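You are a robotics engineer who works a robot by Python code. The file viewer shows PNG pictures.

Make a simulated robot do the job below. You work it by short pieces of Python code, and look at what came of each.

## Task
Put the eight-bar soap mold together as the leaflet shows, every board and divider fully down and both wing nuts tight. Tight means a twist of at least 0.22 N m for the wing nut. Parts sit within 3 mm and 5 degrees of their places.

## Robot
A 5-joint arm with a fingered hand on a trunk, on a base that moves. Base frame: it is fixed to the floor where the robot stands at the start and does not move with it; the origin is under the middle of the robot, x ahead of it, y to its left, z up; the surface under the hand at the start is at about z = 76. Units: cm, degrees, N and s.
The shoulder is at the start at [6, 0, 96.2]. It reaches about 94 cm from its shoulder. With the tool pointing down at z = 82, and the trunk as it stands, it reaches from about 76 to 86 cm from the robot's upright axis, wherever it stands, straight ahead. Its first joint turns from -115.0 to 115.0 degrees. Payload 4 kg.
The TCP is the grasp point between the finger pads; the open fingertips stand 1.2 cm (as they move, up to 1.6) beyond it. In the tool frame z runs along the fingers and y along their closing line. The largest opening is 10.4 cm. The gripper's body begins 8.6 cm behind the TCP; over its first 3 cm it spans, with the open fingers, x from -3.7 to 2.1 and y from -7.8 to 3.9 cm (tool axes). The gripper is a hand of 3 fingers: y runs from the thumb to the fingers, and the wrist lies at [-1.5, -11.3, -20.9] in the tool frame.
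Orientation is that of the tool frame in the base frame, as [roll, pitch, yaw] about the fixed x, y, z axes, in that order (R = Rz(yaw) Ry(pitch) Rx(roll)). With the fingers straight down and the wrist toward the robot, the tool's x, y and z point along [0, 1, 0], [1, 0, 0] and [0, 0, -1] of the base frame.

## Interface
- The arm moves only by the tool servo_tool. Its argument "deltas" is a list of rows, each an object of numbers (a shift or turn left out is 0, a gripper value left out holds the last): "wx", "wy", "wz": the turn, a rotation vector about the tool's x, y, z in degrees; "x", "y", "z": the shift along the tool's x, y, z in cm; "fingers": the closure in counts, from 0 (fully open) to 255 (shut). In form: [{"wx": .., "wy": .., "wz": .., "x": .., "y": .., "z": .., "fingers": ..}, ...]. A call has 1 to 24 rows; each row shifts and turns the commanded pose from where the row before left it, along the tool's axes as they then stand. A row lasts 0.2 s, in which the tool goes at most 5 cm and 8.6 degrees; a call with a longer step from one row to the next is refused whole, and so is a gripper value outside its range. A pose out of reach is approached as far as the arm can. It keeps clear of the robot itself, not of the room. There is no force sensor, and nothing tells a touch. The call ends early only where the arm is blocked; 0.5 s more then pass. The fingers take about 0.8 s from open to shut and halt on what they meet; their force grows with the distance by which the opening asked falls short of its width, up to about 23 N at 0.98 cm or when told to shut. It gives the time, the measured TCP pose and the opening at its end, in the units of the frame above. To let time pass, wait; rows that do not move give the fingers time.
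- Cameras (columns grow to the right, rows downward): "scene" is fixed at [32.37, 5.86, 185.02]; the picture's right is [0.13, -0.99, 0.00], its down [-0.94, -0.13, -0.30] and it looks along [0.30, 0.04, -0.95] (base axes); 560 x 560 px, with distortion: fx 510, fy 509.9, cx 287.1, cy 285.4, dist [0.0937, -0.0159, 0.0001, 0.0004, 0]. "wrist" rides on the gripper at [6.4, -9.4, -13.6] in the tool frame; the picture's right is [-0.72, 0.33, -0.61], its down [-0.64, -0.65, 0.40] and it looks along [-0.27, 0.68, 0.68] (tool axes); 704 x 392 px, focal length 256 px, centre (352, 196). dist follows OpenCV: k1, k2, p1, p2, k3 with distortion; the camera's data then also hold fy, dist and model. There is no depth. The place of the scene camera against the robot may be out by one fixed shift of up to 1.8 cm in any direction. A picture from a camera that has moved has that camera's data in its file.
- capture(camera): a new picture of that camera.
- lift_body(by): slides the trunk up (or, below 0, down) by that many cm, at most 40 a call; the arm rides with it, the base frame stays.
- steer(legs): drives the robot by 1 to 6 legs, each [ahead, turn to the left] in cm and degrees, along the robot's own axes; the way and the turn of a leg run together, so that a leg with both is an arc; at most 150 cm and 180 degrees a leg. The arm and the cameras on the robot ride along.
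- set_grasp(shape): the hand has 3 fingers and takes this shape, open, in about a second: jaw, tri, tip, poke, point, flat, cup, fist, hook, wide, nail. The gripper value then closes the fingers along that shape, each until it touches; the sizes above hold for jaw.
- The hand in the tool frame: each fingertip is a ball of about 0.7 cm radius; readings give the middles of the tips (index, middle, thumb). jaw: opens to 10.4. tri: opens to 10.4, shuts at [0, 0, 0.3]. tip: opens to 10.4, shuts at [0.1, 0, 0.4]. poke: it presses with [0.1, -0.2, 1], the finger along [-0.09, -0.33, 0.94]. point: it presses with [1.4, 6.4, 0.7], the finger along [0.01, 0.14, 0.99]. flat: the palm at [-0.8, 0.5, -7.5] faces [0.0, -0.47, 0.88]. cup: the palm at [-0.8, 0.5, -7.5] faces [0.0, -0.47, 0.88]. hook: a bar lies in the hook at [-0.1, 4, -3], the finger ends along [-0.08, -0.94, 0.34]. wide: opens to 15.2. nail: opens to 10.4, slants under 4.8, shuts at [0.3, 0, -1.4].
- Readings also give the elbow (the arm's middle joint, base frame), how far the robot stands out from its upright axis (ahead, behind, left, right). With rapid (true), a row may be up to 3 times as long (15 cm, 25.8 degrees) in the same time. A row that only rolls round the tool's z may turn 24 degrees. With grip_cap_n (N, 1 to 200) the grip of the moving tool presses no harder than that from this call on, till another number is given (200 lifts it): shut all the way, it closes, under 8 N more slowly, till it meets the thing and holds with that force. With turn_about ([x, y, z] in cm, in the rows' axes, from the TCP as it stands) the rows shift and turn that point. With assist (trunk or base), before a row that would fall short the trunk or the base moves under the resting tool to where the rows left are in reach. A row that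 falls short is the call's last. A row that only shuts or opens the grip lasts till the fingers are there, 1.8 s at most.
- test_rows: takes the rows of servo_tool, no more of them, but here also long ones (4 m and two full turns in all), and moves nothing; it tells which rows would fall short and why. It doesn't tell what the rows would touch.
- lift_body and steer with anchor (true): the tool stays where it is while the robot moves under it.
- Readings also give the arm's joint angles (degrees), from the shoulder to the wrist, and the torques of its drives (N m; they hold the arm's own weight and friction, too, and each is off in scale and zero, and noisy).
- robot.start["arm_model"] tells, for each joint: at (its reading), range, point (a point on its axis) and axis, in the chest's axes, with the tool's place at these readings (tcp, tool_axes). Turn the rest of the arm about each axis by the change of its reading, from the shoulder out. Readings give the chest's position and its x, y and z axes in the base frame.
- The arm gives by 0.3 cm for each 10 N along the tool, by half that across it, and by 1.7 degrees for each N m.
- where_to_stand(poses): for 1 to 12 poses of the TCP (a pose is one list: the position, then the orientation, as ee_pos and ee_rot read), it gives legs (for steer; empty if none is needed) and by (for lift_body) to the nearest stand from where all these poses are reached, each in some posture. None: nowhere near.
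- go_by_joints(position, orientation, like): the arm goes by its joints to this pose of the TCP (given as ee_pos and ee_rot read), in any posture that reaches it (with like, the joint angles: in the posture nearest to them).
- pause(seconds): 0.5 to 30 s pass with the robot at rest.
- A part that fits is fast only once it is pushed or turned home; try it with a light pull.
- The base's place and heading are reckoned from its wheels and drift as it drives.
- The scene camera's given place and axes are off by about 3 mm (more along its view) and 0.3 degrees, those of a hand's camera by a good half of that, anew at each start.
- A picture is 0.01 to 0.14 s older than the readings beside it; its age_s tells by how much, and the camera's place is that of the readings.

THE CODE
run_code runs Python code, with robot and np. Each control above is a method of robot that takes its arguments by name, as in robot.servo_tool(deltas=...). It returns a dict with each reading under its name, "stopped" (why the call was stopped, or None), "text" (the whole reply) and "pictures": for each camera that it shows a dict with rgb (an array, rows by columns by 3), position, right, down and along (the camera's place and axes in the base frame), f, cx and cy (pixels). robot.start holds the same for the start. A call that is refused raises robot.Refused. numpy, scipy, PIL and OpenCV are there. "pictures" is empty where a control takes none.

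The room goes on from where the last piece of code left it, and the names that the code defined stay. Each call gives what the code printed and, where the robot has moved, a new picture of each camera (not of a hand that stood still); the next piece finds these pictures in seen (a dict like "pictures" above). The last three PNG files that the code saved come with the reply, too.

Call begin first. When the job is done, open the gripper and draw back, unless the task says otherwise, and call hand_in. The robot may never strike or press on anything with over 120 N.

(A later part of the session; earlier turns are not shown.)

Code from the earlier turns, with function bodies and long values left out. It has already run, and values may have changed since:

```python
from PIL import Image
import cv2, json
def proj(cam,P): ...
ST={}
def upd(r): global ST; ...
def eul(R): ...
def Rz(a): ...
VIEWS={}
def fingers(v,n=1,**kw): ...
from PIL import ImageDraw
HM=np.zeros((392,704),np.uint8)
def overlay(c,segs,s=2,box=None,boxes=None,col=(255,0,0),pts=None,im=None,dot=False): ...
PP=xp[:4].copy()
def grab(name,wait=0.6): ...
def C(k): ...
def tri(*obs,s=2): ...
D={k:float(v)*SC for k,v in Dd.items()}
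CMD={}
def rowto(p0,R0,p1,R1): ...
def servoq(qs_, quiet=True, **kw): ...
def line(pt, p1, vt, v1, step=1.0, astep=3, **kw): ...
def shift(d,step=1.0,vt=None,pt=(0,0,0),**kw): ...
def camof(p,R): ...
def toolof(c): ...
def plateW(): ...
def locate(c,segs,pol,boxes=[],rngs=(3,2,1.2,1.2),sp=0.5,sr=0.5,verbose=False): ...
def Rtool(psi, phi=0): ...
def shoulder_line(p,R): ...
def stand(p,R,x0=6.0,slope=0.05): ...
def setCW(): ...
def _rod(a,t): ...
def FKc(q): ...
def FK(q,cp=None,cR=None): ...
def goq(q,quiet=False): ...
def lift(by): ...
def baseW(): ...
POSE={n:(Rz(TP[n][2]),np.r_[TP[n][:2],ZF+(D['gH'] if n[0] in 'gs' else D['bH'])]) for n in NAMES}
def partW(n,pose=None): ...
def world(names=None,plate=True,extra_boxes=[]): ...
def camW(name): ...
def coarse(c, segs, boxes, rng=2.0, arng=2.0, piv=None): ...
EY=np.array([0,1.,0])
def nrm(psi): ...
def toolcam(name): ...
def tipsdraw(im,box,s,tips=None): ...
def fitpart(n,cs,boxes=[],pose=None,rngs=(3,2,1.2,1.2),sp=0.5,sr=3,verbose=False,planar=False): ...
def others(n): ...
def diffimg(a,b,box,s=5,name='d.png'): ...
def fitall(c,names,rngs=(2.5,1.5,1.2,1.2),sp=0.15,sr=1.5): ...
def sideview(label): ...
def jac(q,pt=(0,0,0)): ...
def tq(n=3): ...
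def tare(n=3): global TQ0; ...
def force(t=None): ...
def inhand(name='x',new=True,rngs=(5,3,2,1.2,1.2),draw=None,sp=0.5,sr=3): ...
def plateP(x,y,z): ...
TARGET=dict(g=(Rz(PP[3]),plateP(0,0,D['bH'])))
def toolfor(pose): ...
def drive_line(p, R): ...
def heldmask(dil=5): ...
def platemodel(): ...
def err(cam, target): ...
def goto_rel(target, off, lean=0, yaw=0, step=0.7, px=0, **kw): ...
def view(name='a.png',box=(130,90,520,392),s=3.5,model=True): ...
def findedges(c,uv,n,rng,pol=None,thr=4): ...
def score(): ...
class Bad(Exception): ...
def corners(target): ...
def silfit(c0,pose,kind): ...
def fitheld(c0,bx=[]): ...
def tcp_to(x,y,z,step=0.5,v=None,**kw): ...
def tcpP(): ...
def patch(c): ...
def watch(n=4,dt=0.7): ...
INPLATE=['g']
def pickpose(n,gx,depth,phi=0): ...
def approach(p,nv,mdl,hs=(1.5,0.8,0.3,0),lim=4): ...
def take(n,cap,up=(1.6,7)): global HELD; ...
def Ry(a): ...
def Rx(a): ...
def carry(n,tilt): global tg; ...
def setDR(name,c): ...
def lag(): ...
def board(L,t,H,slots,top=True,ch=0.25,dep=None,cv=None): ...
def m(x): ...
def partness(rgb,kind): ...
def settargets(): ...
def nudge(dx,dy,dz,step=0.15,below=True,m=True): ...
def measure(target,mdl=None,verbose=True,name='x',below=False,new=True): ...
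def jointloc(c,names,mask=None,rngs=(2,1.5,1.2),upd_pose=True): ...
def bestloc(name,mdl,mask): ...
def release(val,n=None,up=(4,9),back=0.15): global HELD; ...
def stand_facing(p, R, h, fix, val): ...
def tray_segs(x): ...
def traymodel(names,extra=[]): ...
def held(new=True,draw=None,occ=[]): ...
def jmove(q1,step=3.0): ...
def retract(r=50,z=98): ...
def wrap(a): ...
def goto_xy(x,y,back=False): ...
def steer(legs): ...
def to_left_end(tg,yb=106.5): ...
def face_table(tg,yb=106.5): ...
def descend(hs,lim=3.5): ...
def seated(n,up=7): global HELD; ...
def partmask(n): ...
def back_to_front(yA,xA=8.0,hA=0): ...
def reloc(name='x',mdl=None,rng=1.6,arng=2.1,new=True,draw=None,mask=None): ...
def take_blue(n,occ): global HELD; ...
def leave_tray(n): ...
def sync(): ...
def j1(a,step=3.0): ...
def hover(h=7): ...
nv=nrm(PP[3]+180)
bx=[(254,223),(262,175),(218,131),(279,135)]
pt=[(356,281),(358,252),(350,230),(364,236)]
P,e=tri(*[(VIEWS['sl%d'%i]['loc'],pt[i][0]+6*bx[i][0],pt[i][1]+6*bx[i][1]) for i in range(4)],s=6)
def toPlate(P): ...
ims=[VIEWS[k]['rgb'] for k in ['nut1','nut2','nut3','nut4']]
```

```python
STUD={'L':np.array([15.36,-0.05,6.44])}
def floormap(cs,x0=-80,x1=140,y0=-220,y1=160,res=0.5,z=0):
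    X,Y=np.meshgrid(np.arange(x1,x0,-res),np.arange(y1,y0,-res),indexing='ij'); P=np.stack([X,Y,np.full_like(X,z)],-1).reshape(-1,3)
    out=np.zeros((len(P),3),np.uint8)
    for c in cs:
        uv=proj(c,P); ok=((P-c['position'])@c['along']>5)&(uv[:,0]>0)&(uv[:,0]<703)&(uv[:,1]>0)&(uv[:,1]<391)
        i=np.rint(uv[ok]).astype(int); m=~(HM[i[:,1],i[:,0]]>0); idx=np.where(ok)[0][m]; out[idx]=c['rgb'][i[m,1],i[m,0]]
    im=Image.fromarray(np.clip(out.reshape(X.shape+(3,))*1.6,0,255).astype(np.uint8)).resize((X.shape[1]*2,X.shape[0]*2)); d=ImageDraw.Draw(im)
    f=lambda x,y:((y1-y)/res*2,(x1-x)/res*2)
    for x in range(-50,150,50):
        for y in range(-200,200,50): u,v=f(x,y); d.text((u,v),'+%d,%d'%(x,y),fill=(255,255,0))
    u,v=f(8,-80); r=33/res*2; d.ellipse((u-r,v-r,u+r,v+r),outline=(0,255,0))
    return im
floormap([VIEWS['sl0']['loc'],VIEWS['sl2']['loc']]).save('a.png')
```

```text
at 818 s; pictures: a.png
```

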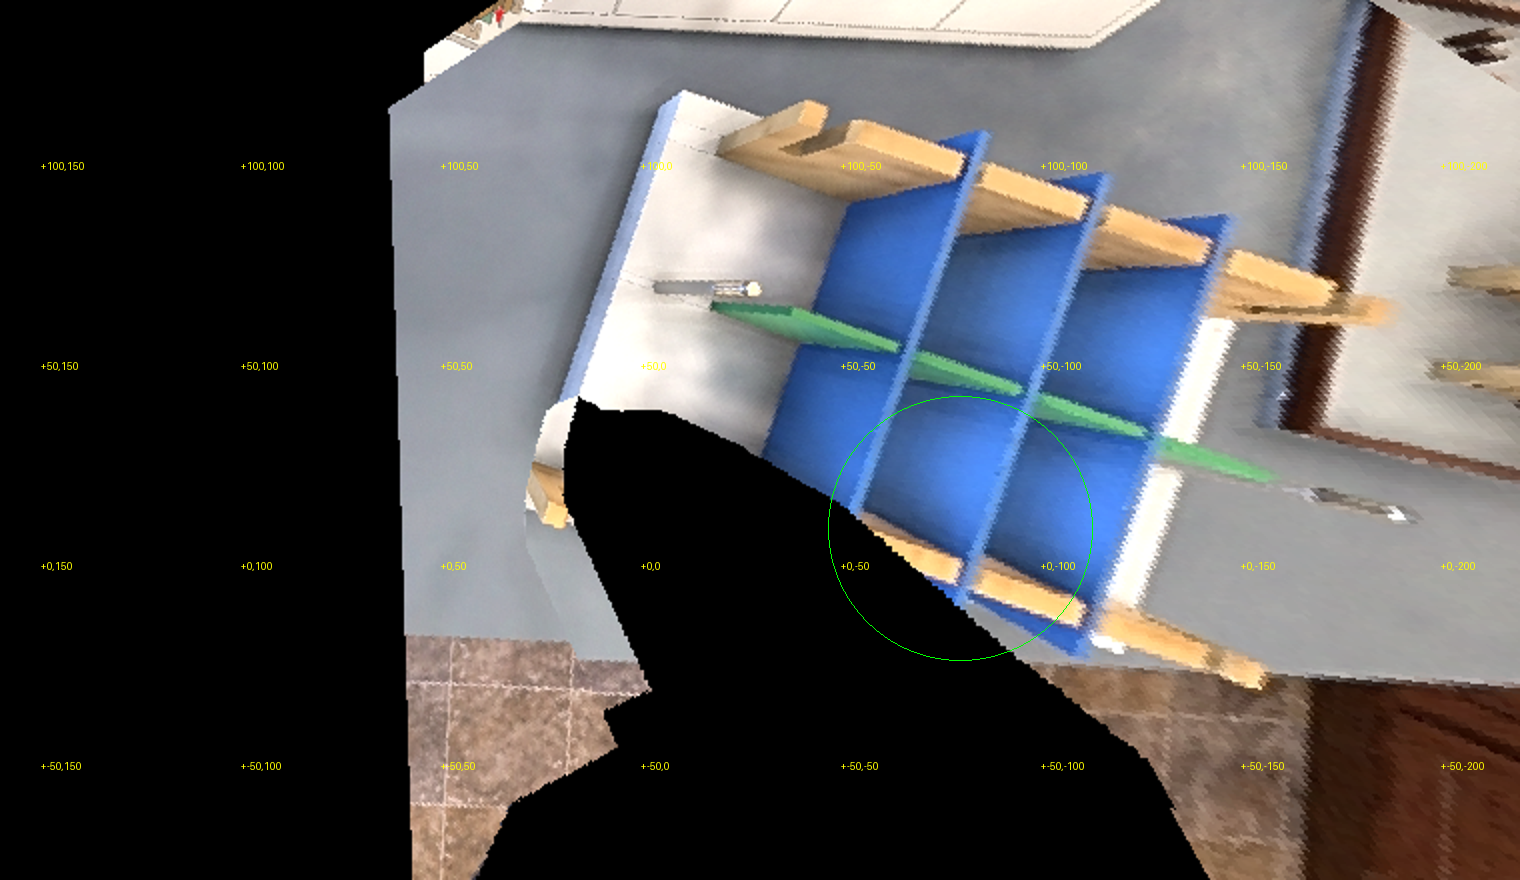

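```python
fingers(150,3); print(ST['w'],ST['tips']); c=grab('h150'); im=c['rgb'].copy()
cs,_=cv2.findContours(HM.astype(np.uint8),cv2.RETR_EXTERNAL,cv2.CHAIN_APPROX_NONE); cv2.drawContours(im,cs,-1,(255,0,0),1)
Image.fromarray(im).resize((1408,784),Image.BICUBIC).save('b.png')
back_to_front(-30,xA=5,hA=0); j1(75,4.2); grab('fl'); c=camW('fl'); floormap([c]).save('a.png')
```

```text
4.22 [[ 0.53  2.71  0.4 ]
 [-1.08  2.81  0.35]
 [ 0.01 -2.94  0.36]]
base [ 62.084 113.5  ] -89.74 odo says [ 61.808 113.411] t 823.5
base [ 62.084 113.5  ] -2.5 odo says [ 62.084 113.5  ] t 836.5
base [ 11.   115.73] -2.5 odo says [ 11.43  115.788] t 839.4
base [ 11.   115.73] 87.3 odo says [ 10.978 115.661] t 844.8
base [ 6.58 22.  ] 87.3 odo says [ 6.454 23.341] t 849.7
reloc coarse [ 0.9 -0.8  0.7] dp [-0.865  1.013  0.021] drot [-0.036  0.014 -0.623] n 1012 med 0.199 base [ 5.645 23.56 ] 86.68 DRz -0.03
front edge clearance 39.362800955340845 86.67664234387004
base [  2.534 -30.   ] 86.68 odo says [  2.587 -30.501] t 853.3
base [  2.534 -30.   ] 0.0 odo says [  2.544 -30.01 ] t 861.7
base [  5. -30.] 0.0 odo says [  5.009 -29.956] t 862.8
at 867 s; pictures: scene, wrist, b.png, a.png
```

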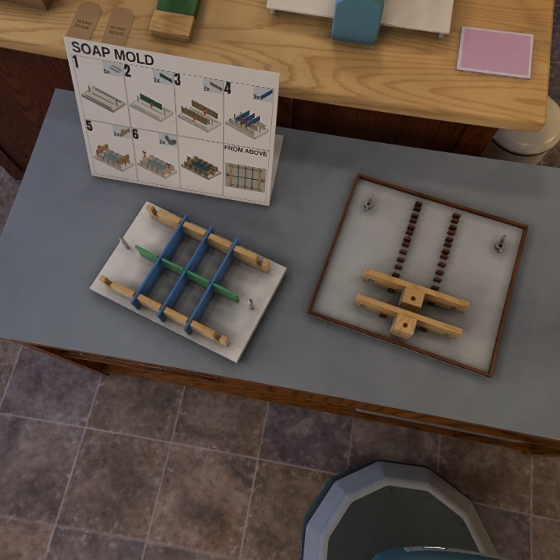

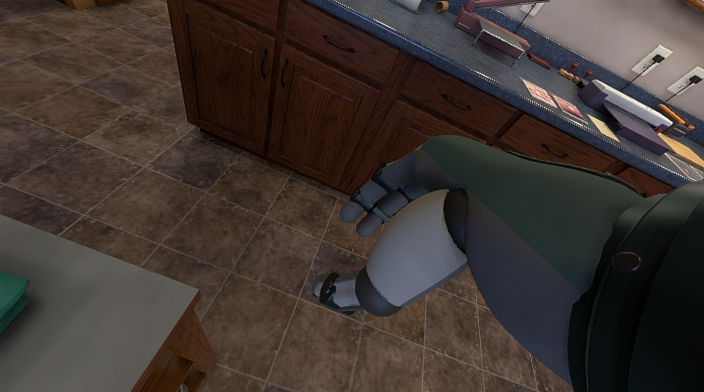

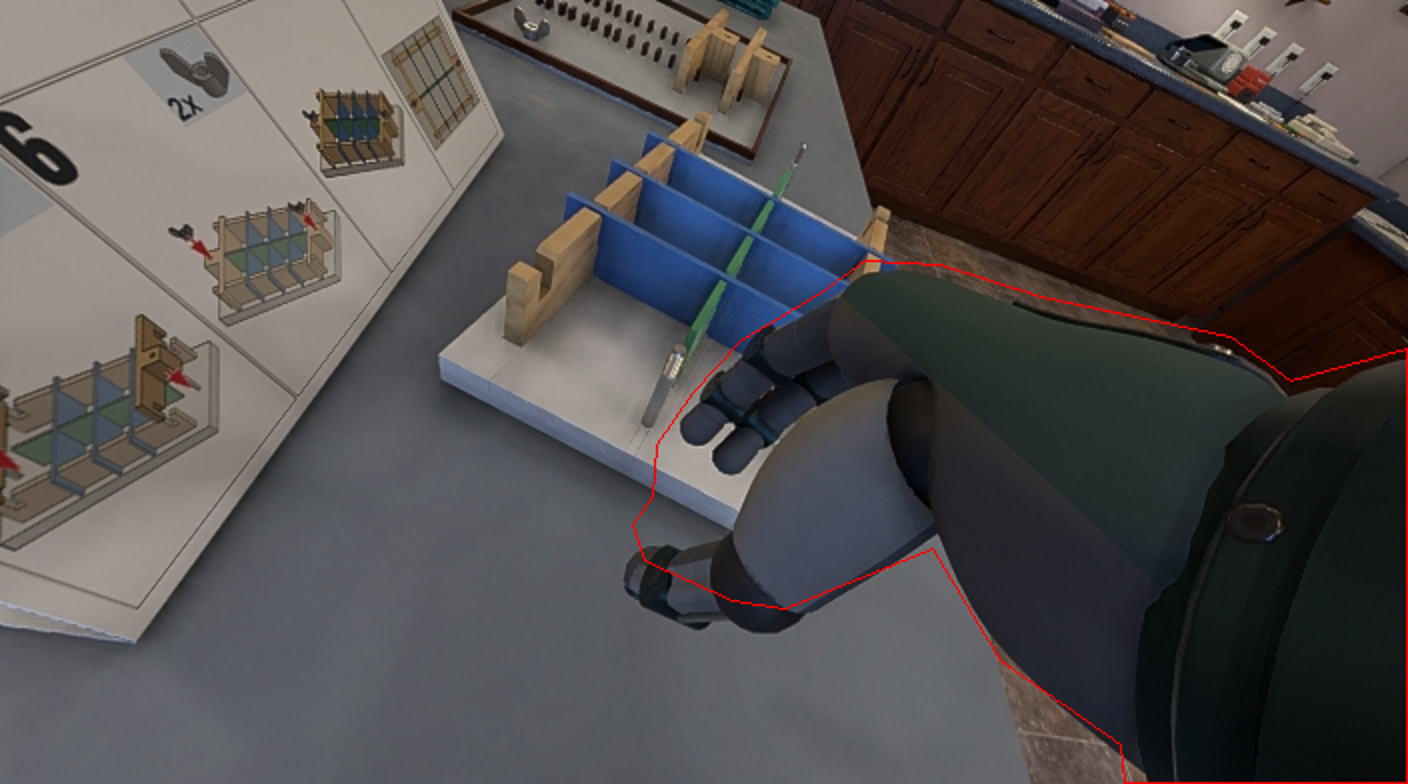

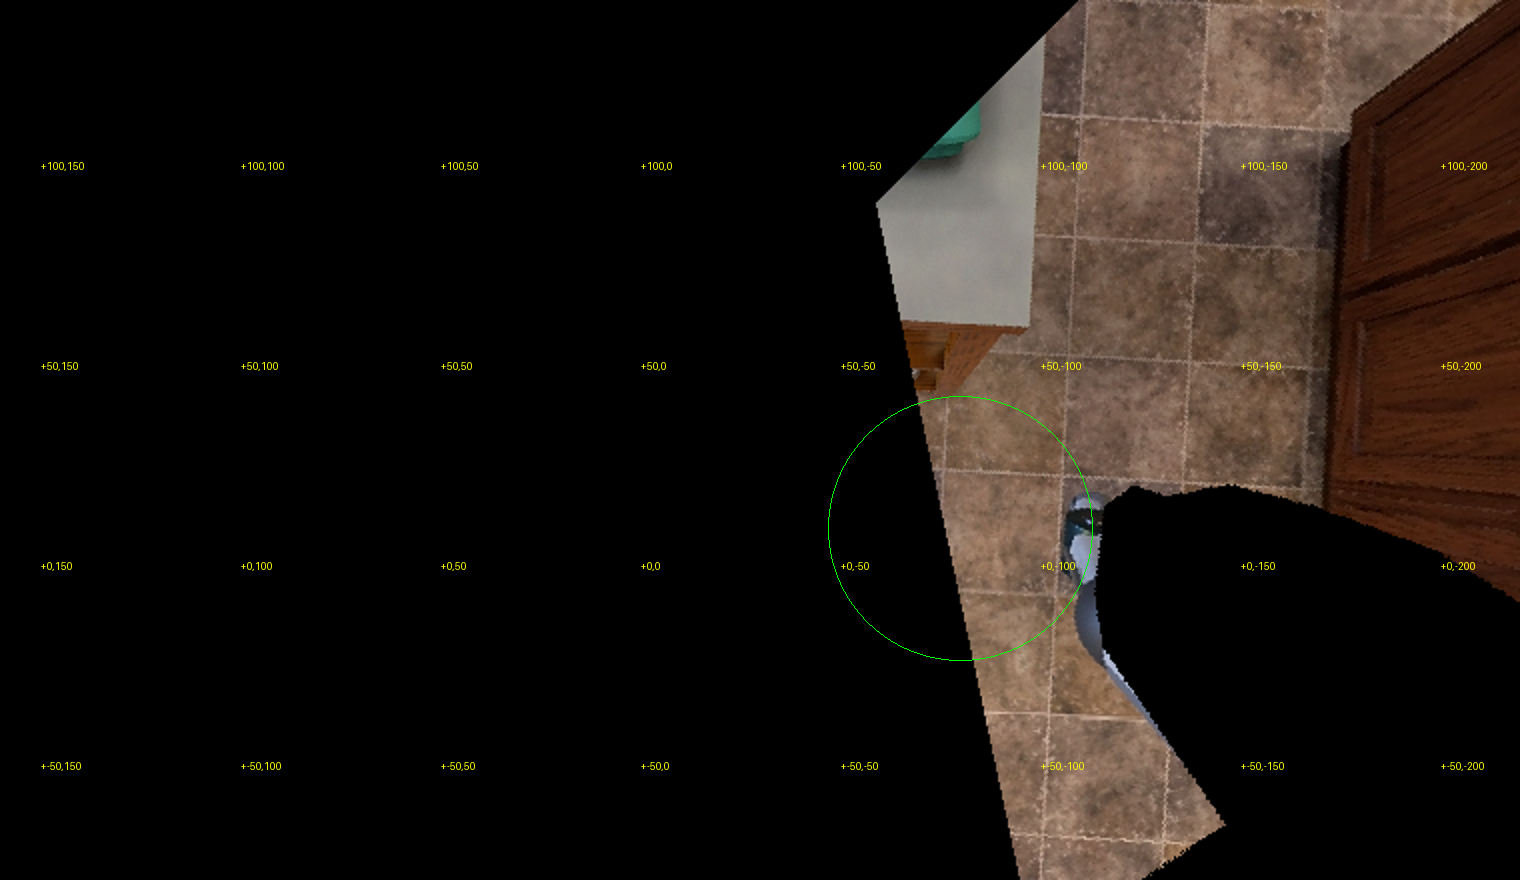

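```python
HM0=HM.copy()
m=HM0.astype(np.uint8).copy()
cv2.fillPoly(m,[(np.array([(610,575),(630,535),(720,520),(860,540),(860,590),(790,642),(690,640),(625,612)])/2).astype(np.int32)],1)
cv2.fillPoly(m,[(np.array([(600,440),(660,450),(700,455),(708,480),(725,490),(715,522),(660,532),(600,545)])/2).astype(np.int32)],0)
HM4=m.astype(HM0.dtype); HM=HM4
j1(-8,4.2); c=reloc(name='e_a',mdl=traymodel(['e1','e2']),rng=2.0,arng=1.4,draw='a.png',mask=HM); VIEWS['e_a']['loc']=c
```

```text
reloc coarse [ 0.15 -0.55 -0.5 ] dp [-0.002  0.243  0.069] drot [0.21  0.065 0.561] n 915 med 0.143 base [  5.098 -30.294] 0.56 DRz -0.06
at 874 s; pictures: scene, wrist, a.png
```

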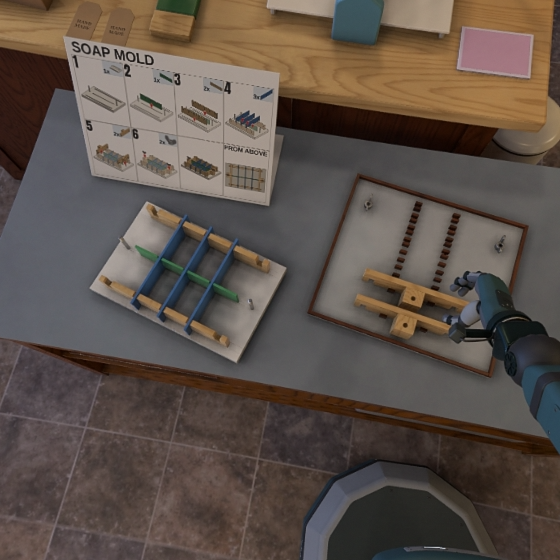

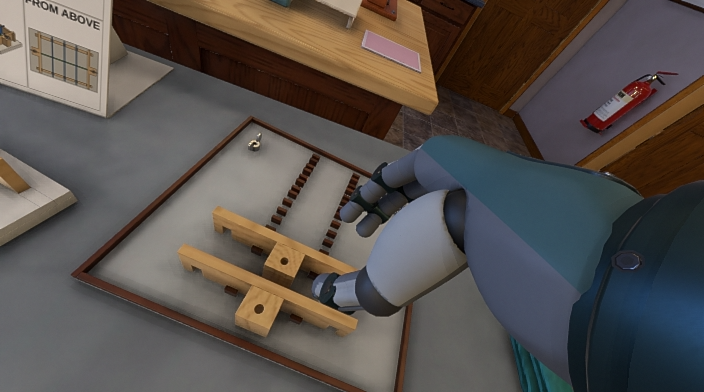

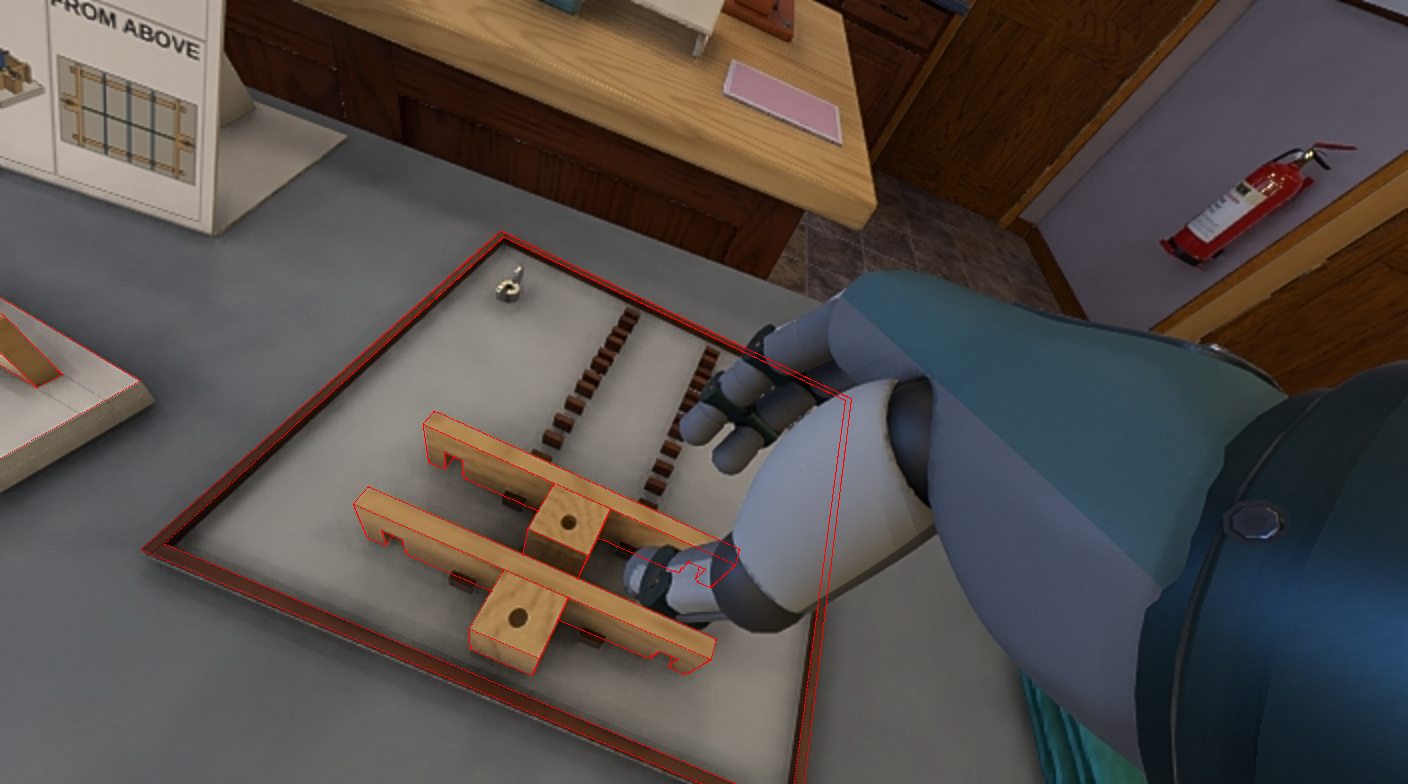

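```python
ims=[]
for i,p in enumerate([(66,-20,90),(62,-21,89)]):
    line([0,0,0],p,EY,nrm(-5),step=1.5); n='e_%d'%i; c=reloc(name=n,mdl=traymodel(['e1','e2']),rng=0.4,arng=0.7,mask=HM); VIEWS[n]['loc']=c
    R,t=POSE['e2']; a=np.linspace(0,2*np.pi,25); P=np.array([t+R@[0.5*np.cos(s),2.62+0.5*np.sin(s),0] for s in a]); sg=np.array([[P[k],P[k+1]] for k in range(24)])
    u,v=proj(c,(t+R@[0,2.3,-1])[None])[0].astype(int); v=min(v,392-55); box=(u-55,v-55,u+55,v+55)
    S,B=partW('e2'); ims.append(np.array(overlay(c,np.concatenate([S,sg]),6,box=box,boxes=B,dot=True)))
Image.fromarray(np.hstack(ims)).save('a.png')
cs=[dict(VIEWS[n]['loc'],kind='e',mask=HM) for n in ('e_a','e_0','e_1')]
for n,o in (('e2','e1'),('e1','e2')):
    pose,x=fitpart(n,cs,partW(o)[1],sp=0.3,sr=1.5); print(n,x,POSE[n][1],eul(POSE[n][0]),pose[1],eul(pose[0]))
```

```text
reloc coarse [ 0.05 -0.05  0.  ] dp [-0.042  0.1    0.095] drot [ 0.169  0.2   -0.069] n 1045 med 0.152 base [  5.044 -30.121] 0.49 DRz 0.03
reloc coarse [0.05 0.05 0.  ] dp [ 0.045 -0.108  0.002] drot [ 0.155  0.004 -0.102] n 1061 med 0.137 base [  5.073 -30.128] 0.39 DRz -0.05
e2 [ 0.003 -0.012 -0.047 -0.24  -0.025 -0.07 ] [ 61.776 -15.787  81.515] [ 0.     0.    77.819] [ 61.789 -15.786  81.468] [-0.24  -0.025 77.749]
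e1 [-0.004 -0.037 -0.079 -0.369  0.103 -0.027] [ 67.714 -17.068  81.515] [ 0.     0.    77.773] [ 67.749 -17.079  81.437] [-0.369  0.103 77.745]
at 878 s; pictures: scene, wrist, a.png
```

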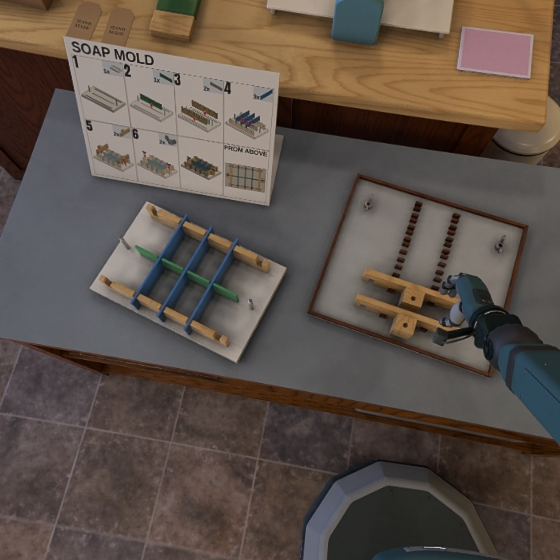

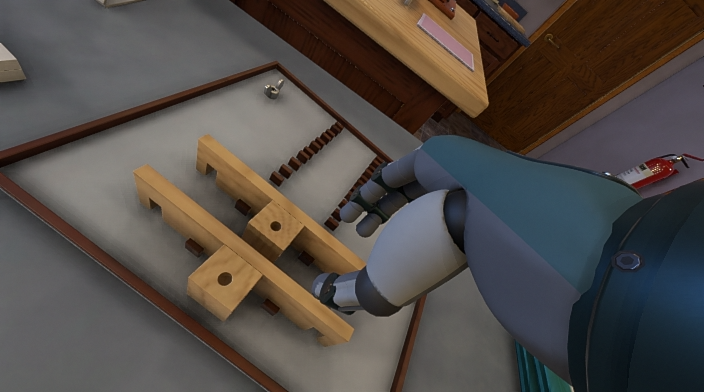

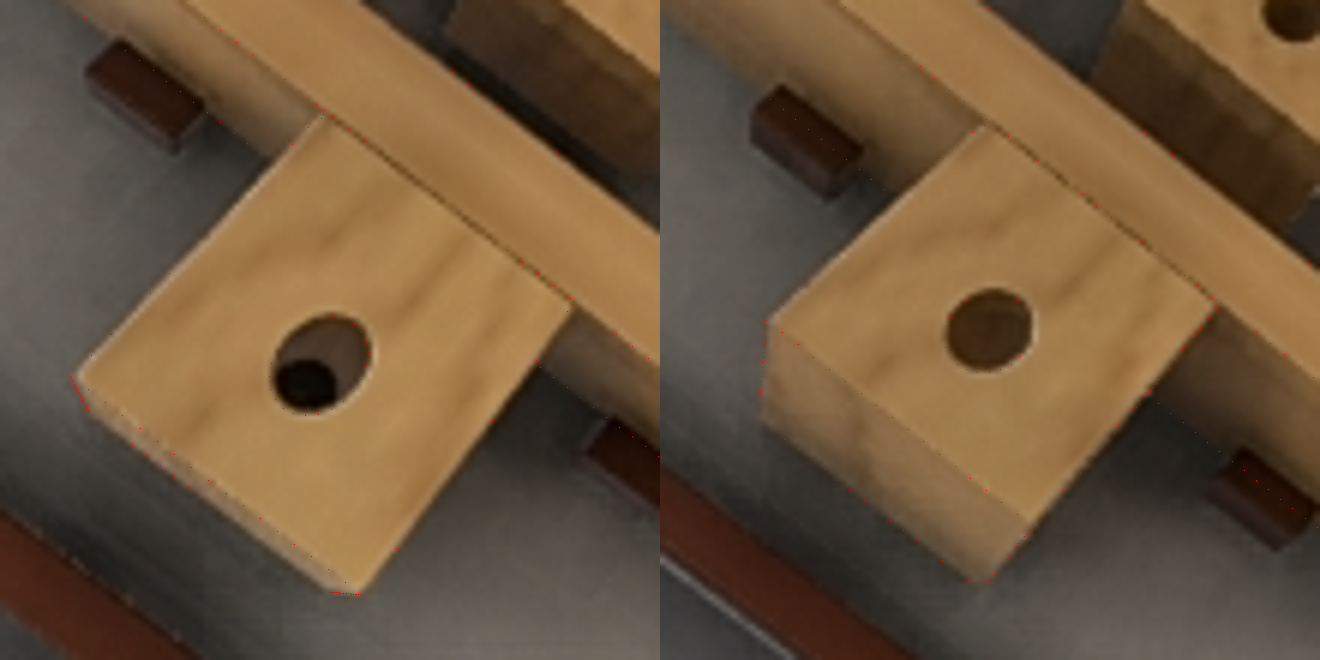

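```python
D['ho']=2.6
TARGET['e2']=(Rz(PP[3]-90),plateP(12.75,0,5)); TARGET['e1']=(Rz(PP[3]+90),plateP(-12.75,0,5))
R2,t2=POSE['e2']; psi=np.degrees(np.arctan2(R2[1,0],R2[0,0]))
for phi in (-14,-16,-18,-20,-22):
    p=t2+R2@[0,2.7,-1.3]; R=Rtool(psi,phi)
    bA,r=stand_facing(p,R,0,0,8.5)
    Rh,th=R.T@R2,R.T@(t2-p); Rt=TARGET['e2'][0]@Rh.T; pt=TARGET['e2'][1]-Rt@th
    w,a=shoulder_line(pt,Rt)
    print(phi,'pick stand',bA,'r %.1f'%r,'tool z in board',R2.T@R[:,2],'| place az %.1f'%np.degrees(np.arctan2(a[1],a[0])),[ (stand_facing(pt,Rt,0,1,yb)[0].round(1),round(stand_facing(pt,Rt,0,1,yb)[1],1)) for yb in (85,92,98)])
    print('    tips in board',[(R2.T@(p+R@np.array(t)-t2)).round(2) for t in ST['tips']])
```

```text
-14 pick stand [  8.5   -92.695] r 81.9 tool z in board [-0.    -0.242 -0.97 ] | place az -36.9 [(array([11.5, 85. ]), np.float64(57.5)), (array([ 2.1, 92. ]), np.float64(69.2)), (array([-5.9, 98. ]), np.float64(79.2))]
    tips in board [array([ 2.71,  3.12, -1.82]), array([ 2.81,  1.57, -1.38]), array([-2.94,  2.62, -1.65])]
-16 pick stand [  8.5   -85.621] r 75.7 tool z in board [ 0.    -0.276 -0.961] | place az -39.2 [(array([15.9, 85. ]), np.float64(53.9)), (array([ 7.3, 92. ]), np.float64(64.9)), (array([-0.1, 98. ]), np.float64(74.4))]
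    tips in board [array([ 2.71,  3.1 , -1.83]), array([ 2.81,  1.57, -1.34]), array([-2.94,  2.61, -1.65])]
-18 pick stand [  8.5  -79.61] r 70.5 tool z in board [-0.    -0.309 -0.951] | place az -41.4 [(array([19.8, 85. ]), np.float64(50.7)), (array([11.8, 92. ]), np.float64(61.3)), (array([ 5., 98.]), np.float64(70.4))]
    tips in board [array([ 2.71,  3.08, -1.84]), array([ 2.81,  1.56, -1.3 ]), array([-2.94,  2.6 , -1.65])]
-20 pick stand [  8.5   -74.446] r 66.1 tool z in board [ 0.    -0.342 -0.94 ] | place az -43.5 [(array([23.2, 85. ]), np.float64(48.0)), (array([15.8, 92. ]), np.float64(58.2)), (array([ 9.5, 98. ]), np.float64(66.9))]
    tips in board [array([ 2.71,  3.06, -1.86]), array([ 2.81,  1.57, -1.26]), array([-2.94,  2.59, -1.64])]
-22 pick stand [  8.5   -69.967] r 62.3 tool z in board [-0.    -0.375 -0.927] | place az -45.5 [(array([26.2, 85. ]), np.float64(45.6)), (array([19.3, 92. ]), np.float64(55.4)), (array([13.4, 98. ]), np.float64(63.8))]
    tips in board [array([ 2.71,  3.04, -1.87]), array([ 2.81,  1.57, -1.22]), array([-2.94,  2.57, -1.64])]
at 878 s; pictures: none, as the robot has not moved
```

```python
pk=t2+R2@[0,2.7,-1.3]; Rk=Rtool(psi,-20); nvk=nrm(psi)
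bA,r=stand_facing(pk,Rk,0,0,7.5); print(bA,r)
retract(); b,h=baseW(); steer([[4.2-b[0],0]]); j1(45,4.2); steer([[0,87.3-baseW()[1]]])
b,h=baseW(); steer([[(bA[1]-b[1])/np.sin(np.radians(h)),0]]); steer([[0,-h]]); j1(-50,4.2)
c=reloc(mdl=traymodel(['e1','e2']),rng=2.4,arng=2.1,draw='a.png',mask=HM); print(drive_line(pk,Rk))
```

```text
[  7.5   -75.793] 67.76429647582924
base [  4.2   -30.134] 0.39 odo says [  4.261 -30.055] t 881.0
base [  4.2   -30.134] 87.3 odo says [  4.19  -30.144] t 889.6
base [  2.047 -75.793] 87.3 odo says [  1.926 -75.668] t 892.2
base [  2.047 -75.793] 0.0 odo says [  2.091 -75.665] t 896.2
reloc coarse [ 0.55  0.   -0.4 ] dp [0.12  0.031 0.027] drot [-0.089  0.136  0.53 ] n 597 med 0.153 base [  2.537 -76.096] 0.53 DRz 0.09
(np.float64(4.812524094059488), np.float64(68.01733307747273))
at 905 s; pictures: scene, wrist, a.png
```

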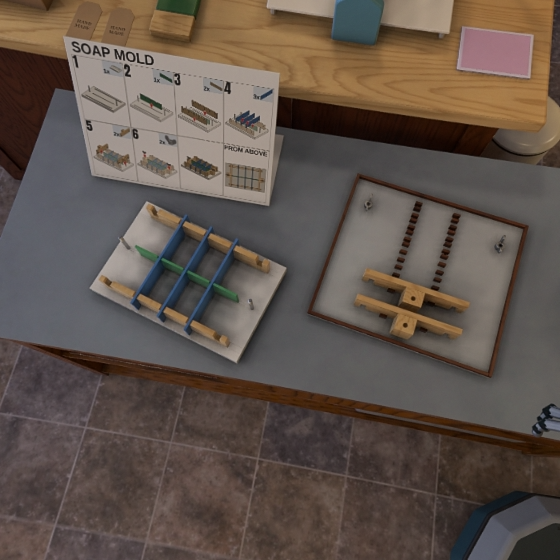

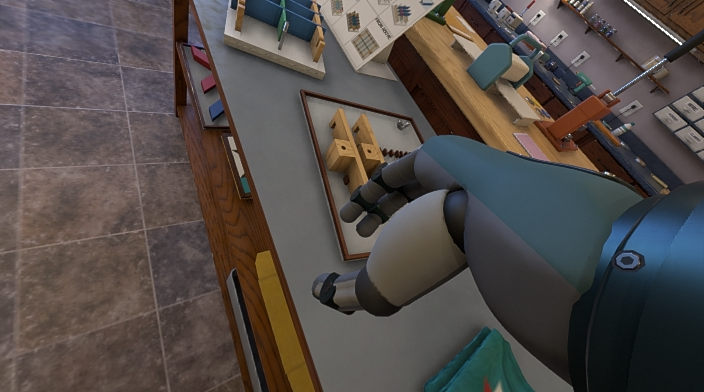

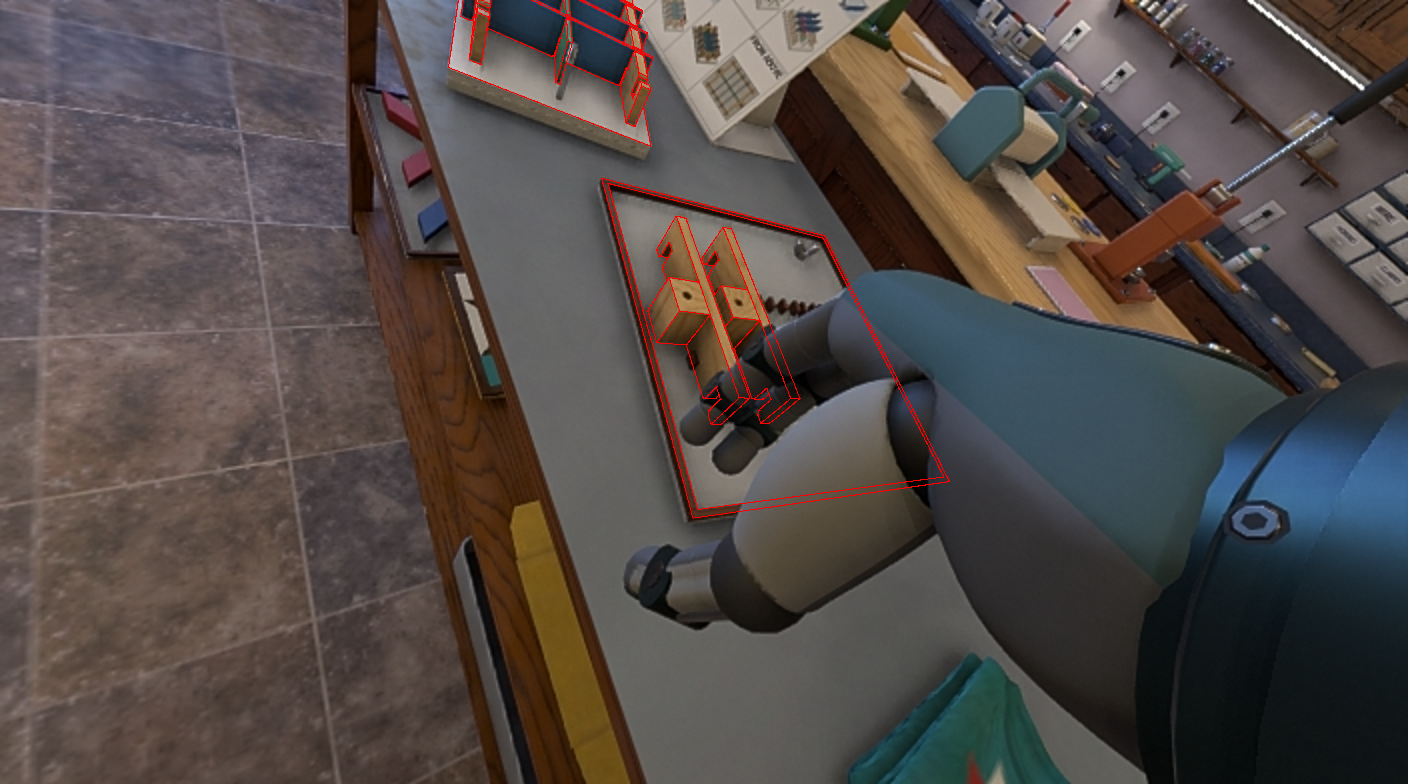

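```python
steer([[drive_line(pk,Rk)[0],0]]); fingers(120,2); print(ST['w'])
line([0,0,0],pk+[0,0,9],EY,nvk,step=1.5); c=reloc(mdl=traymodel(['e1','e2']),rng=0.6,arng=0.7,mask=HM); print(CMD['q'])
line([0,0,0],pk+[0,0,3.5],EY,nvk,step=1); c=reloc(mdl=traymodel(['e1','e2']),rng=0.4,arng=0.7,mask=HM,draw='a.png')
p,R=FK(CMD['q']); print([(R2.T@(p+R@np.array(t)-t2)).round(2) for t in ST['tips']], R2.T@R[:,2])
```

```text
base [  7.349 -76.052] 0.53 odo says [  7.274 -76.064] t 905.8
5.36
reloc coarse [-0.05 -0.05  0.2 ] dp [-0.11   0.038 -0.03 ] drot [ 0.095  0.161 -0.07 ] n 1194 med 0.179 base [  7.165 -75.951] 0.46 DRz -0.05
[-52.885  55.522   0.     61.373   0.     21.748 -31.161]
reloc coarse [-0.05 -0.    0.  ] dp [0.003 0.015 0.068] drot [-0.055  0.313 -0.171] n 994 med 0.23 base [  6.987 -75.78 ] 0.29 DRz 0.15
[array([3.47, 3.08, 1.67]), array([3.49, 1.52, 2.29]), array([-3.53,  2.6 ,  2.01])] [-0.001 -0.344 -0.939]
at 914 s; pictures: scene, wrist, a.png
```

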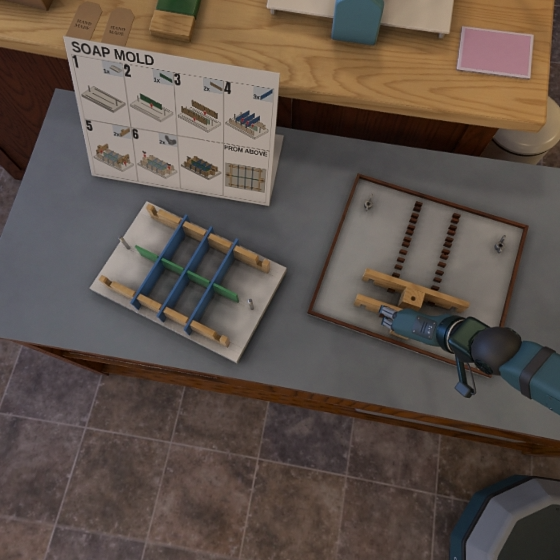

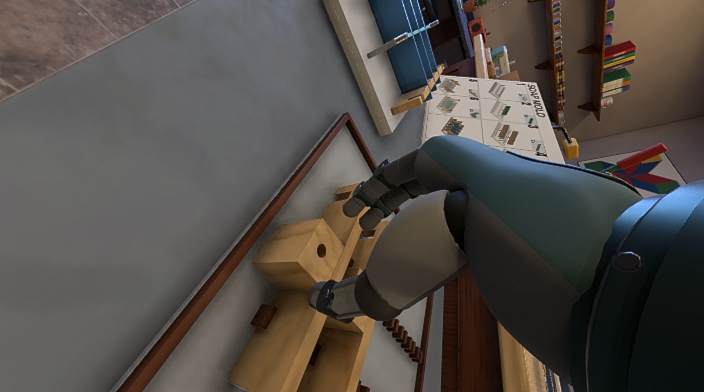

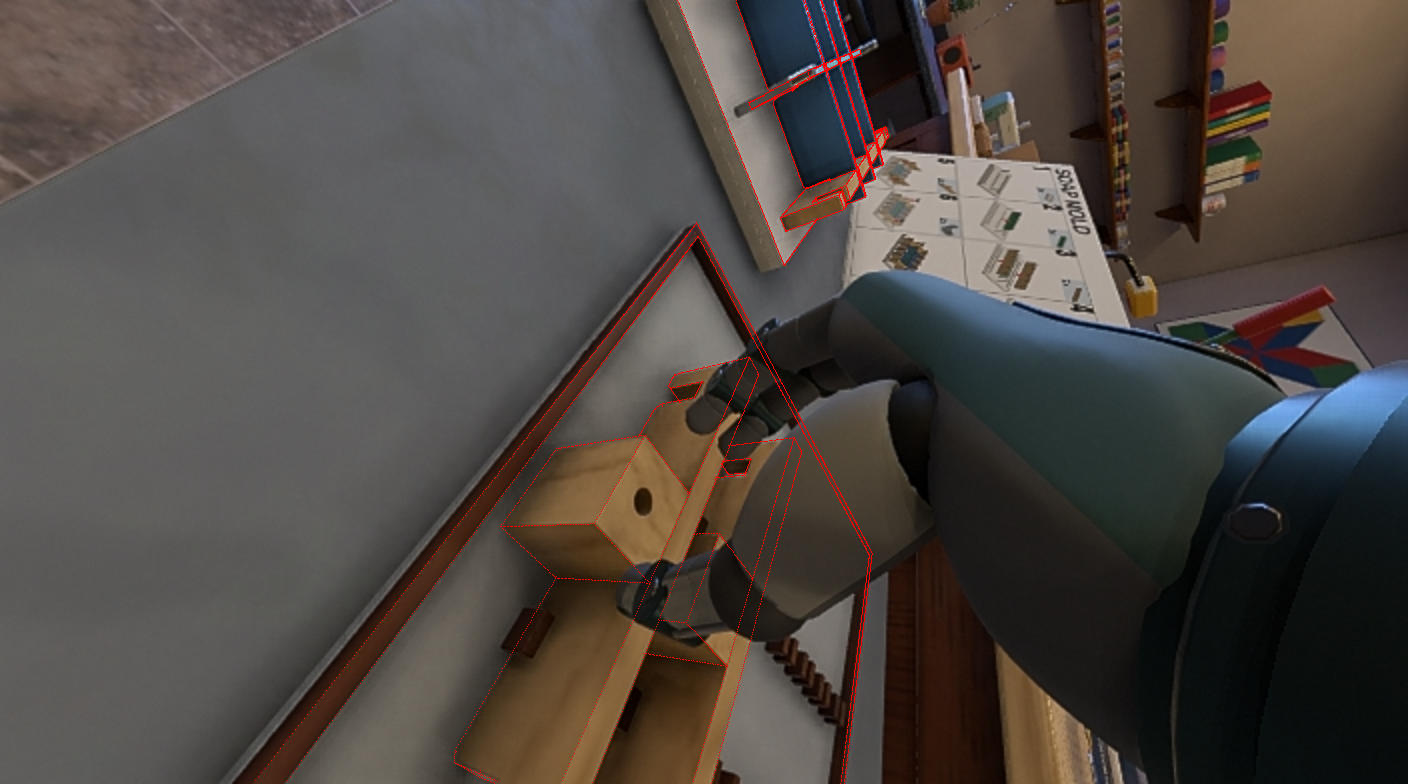

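```python
line([0,0,0],pk+[0,0,2.6],EY,nvk,step=0.5); tare(2)
for h in (1.8,1.2,0.6,0):
    line([0,0,0],pk+[0,0,h],EY,nvk,step=0.4); F=force(tq(1)); print(h,F)
    if np.linalg.norm(F)>3.5: break
grab('x'); c=locate(dict(camW('x'),mask=HM),*world(['e1','e2']),rngs=(4,3,2,1.2,1.2),sp=0.3,sr=0.4); p,R=toolof(c)
print([(R2.T@(p+R@np.array(t)-t2)).round(2) for t in ST['tips']], R2.T@R[:,2],R2.T@R[:,1]); S,_,B=world(['e1','e2']); overlay(c,S,3,box=(150,100,520,392),boxes=B,dot=True).save('a.png')
```

```text
1.8 [-0.078  0.108 -0.128]
1.2 [-0.065  0.049 -0.051]
0.6 [ 0.105 -0.064 -0.009]
0 [ 0.198  0.253 -0.308]
[array([ 3.41,  3.19, -1.8 ]), array([ 3.43,  1.63, -1.19]), array([-3.58,  2.72, -1.45])] [-0.003 -0.338 -0.941] [ 1.    -0.003 -0.002]
at 921 s; pictures: scene, wrist, a.png
```

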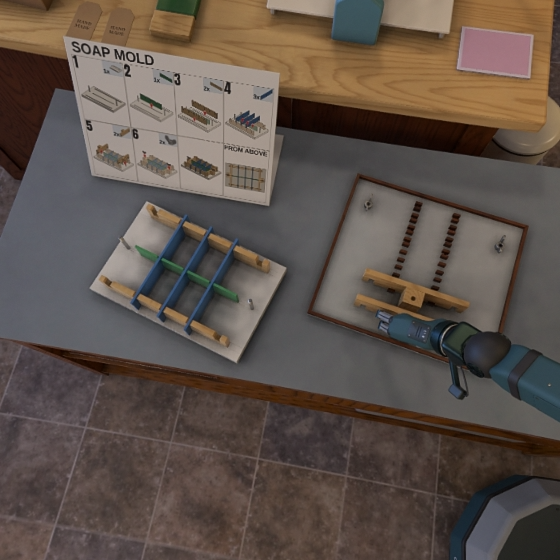

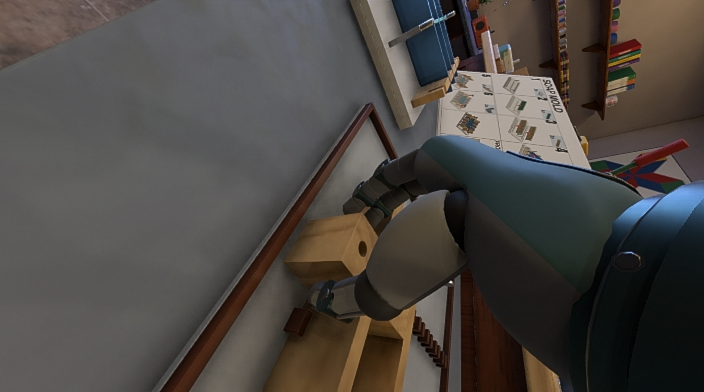

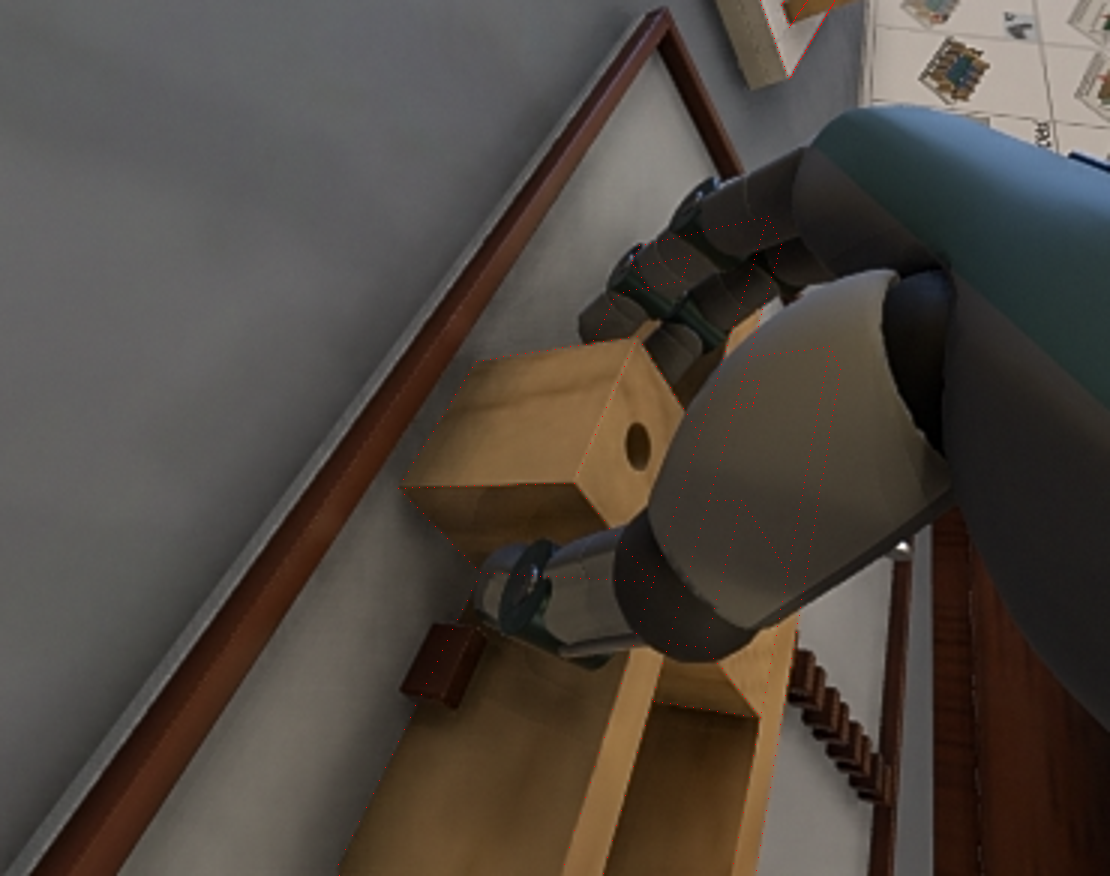

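```python
shift(R2@[0.05,-0.13,0],vt=EY); fingers(255,3,grip_cap_n=14); print('w',ST['w'],ST['tips'].tolist(),force(tq(1)))
pp,RR=FK(CMD['q']); HELD=dict(n='e2',pose=(RR.T@R2,RR.T@(t2-pp)))
occ=partW('e1')[1]
held(occ=occ); 
shift([0,0,0.5],vt=EY,step=0.25); held(occ=occ); print(force(tq(1)),ST['tips'].tolist())
shift([0,0,1.3],vt=EY,step=0.3); held(occ=occ,draw='a.png'); print(force(tq(1)),ST['tips'].tolist())
```

```text
w 3.52 [[0.56, 2.19, 0.38], [-1.17, 2.16, 0.41], [-0.03, -2.76, 0.29]] [ 0.089  0.38  -0.715]
held slip [-0.03 -0.08 -0.08 -0.58  0.11 -0.38] t [-2.909 -0.083 -0.226] lean,tilt,yaw [-0.58  0.11 77.43] n 142 med 0.11 w 3.51
held slip [ 0.03 -0.05 -0.1   1.41  0.34  0.34] t [-2.921 -0.05  -0.118] lean,tilt,yaw [ 0.83  0.44 77.77] n 140 med 0.10 w 3.5
[ 0.029  0.038 -1.302] [[0.63, 2.11, 0.39], [-1.17, 2.16, 0.41], [-0.03, -2.76, 0.29]]
held slip [ 0.   -0.03 -0.02  0.42  0.1  -0.23] t [-2.937 -0.048 -0.089] lean,tilt,yaw [ 1.25  0.54 77.55] n 153 med 0.10 w 3.5
[-0.1    0.062 -1.288] [[0.63, 2.11, 0.39], [-1.17, 2.16, 0.41], [-0.03, -2.76, 0.29]]
at 929 s; pictures: scene, wrist, a.png
```

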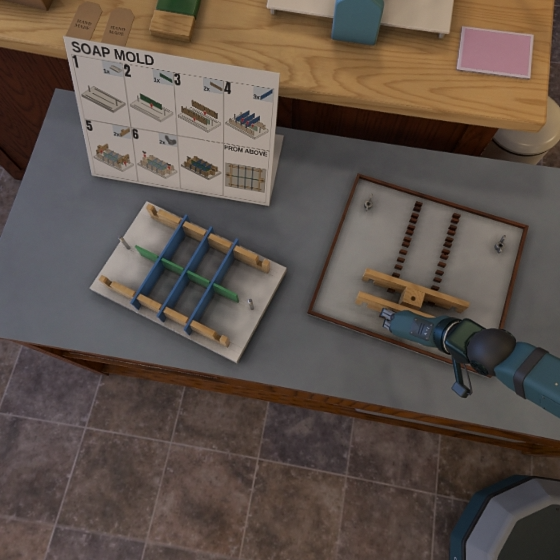

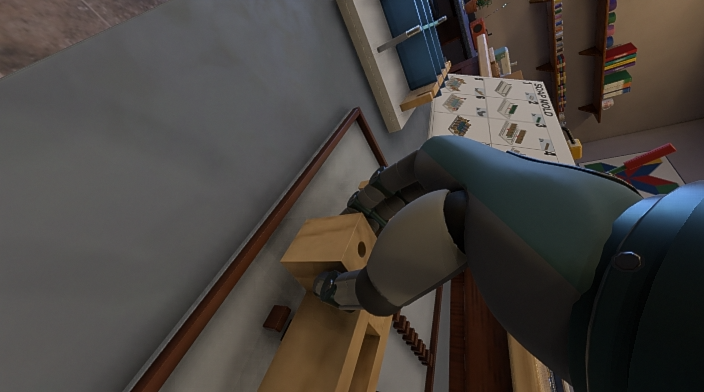

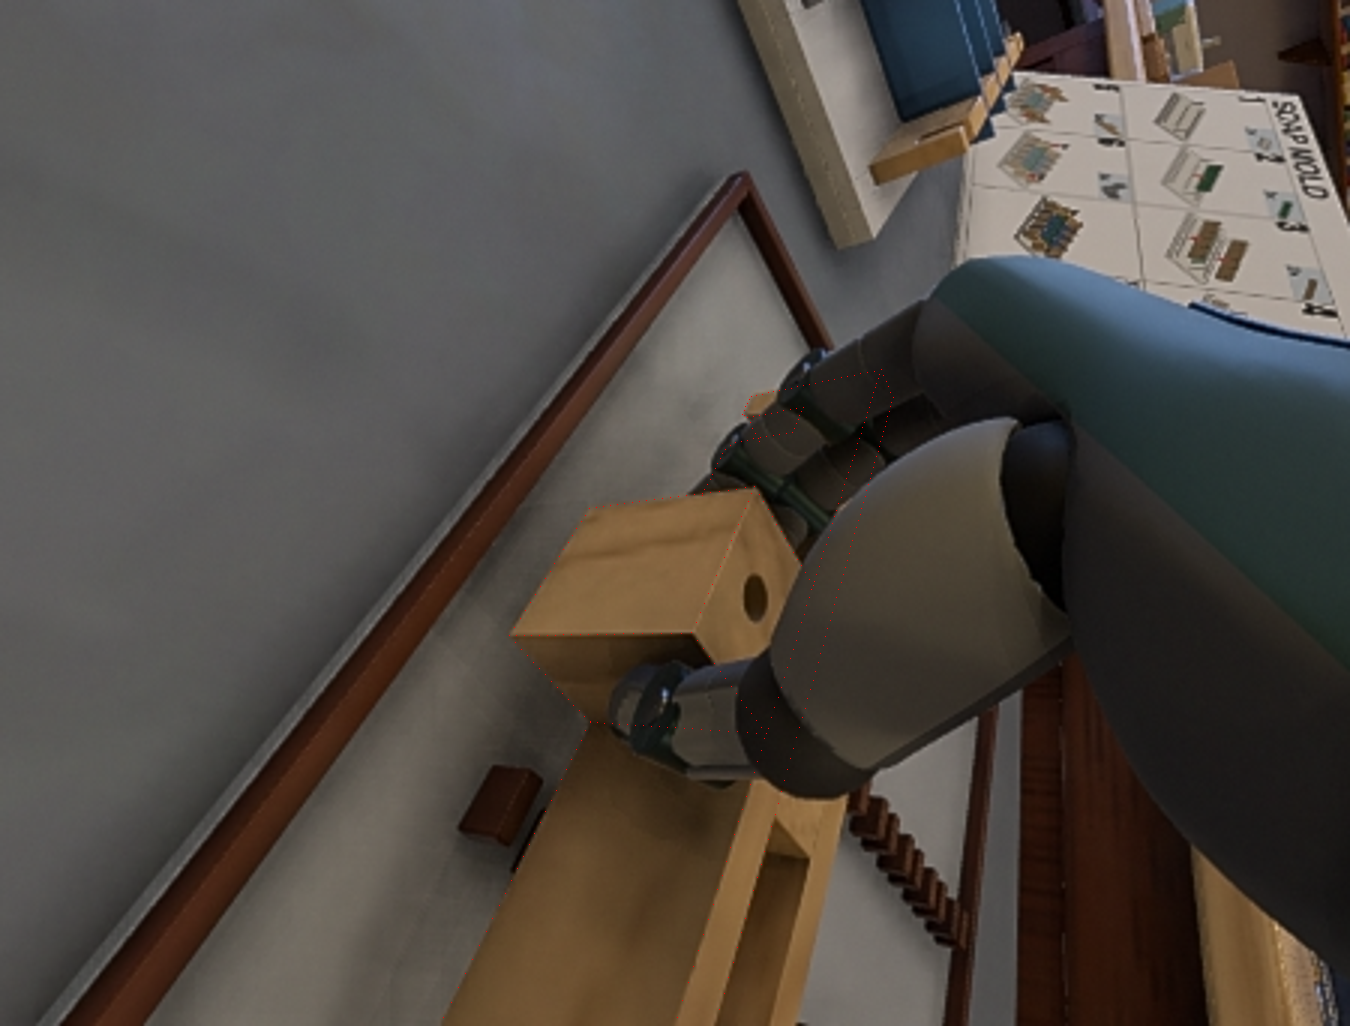

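```python
for i in range(4):
    shift([0,0,0.3*(-1)**i],vt=EY); upd(robot.pause(seconds=3)); held(occ=occ)
```

```text
held slip [ 0.   -0.01 -0.01  0.14 -0.02  0.  ] t [-2.944 -0.045 -0.08 ] lean,tilt,yaw [ 1.4   0.53 77.55] n 152 med 0.12 w 3.5
held slip [-0.    0.   -0.   -0.    0.04 -0.05] t [-2.943 -0.05  -0.08 ] lean,tilt,yaw [ 1.39  0.57 77.5 ] n 152 med 0.11 w 3.5
held slip [ 0.01 -0.01 -0.01  0.2  -0.04  0.01] t [-2.954 -0.044 -0.068] lean,tilt,yaw [ 1.6   0.53 77.51] n 152 med 0.13 w 3.5
held slip [-0.01  0.02  0.01 -0.21 -0.01  0.01] t [-2.939 -0.054 -0.088] lean,tilt,yaw [ 1.39  0.53 77.52] n 152 med 0.12 w 3.5
at 946 s; pictures: scene, wrist
```

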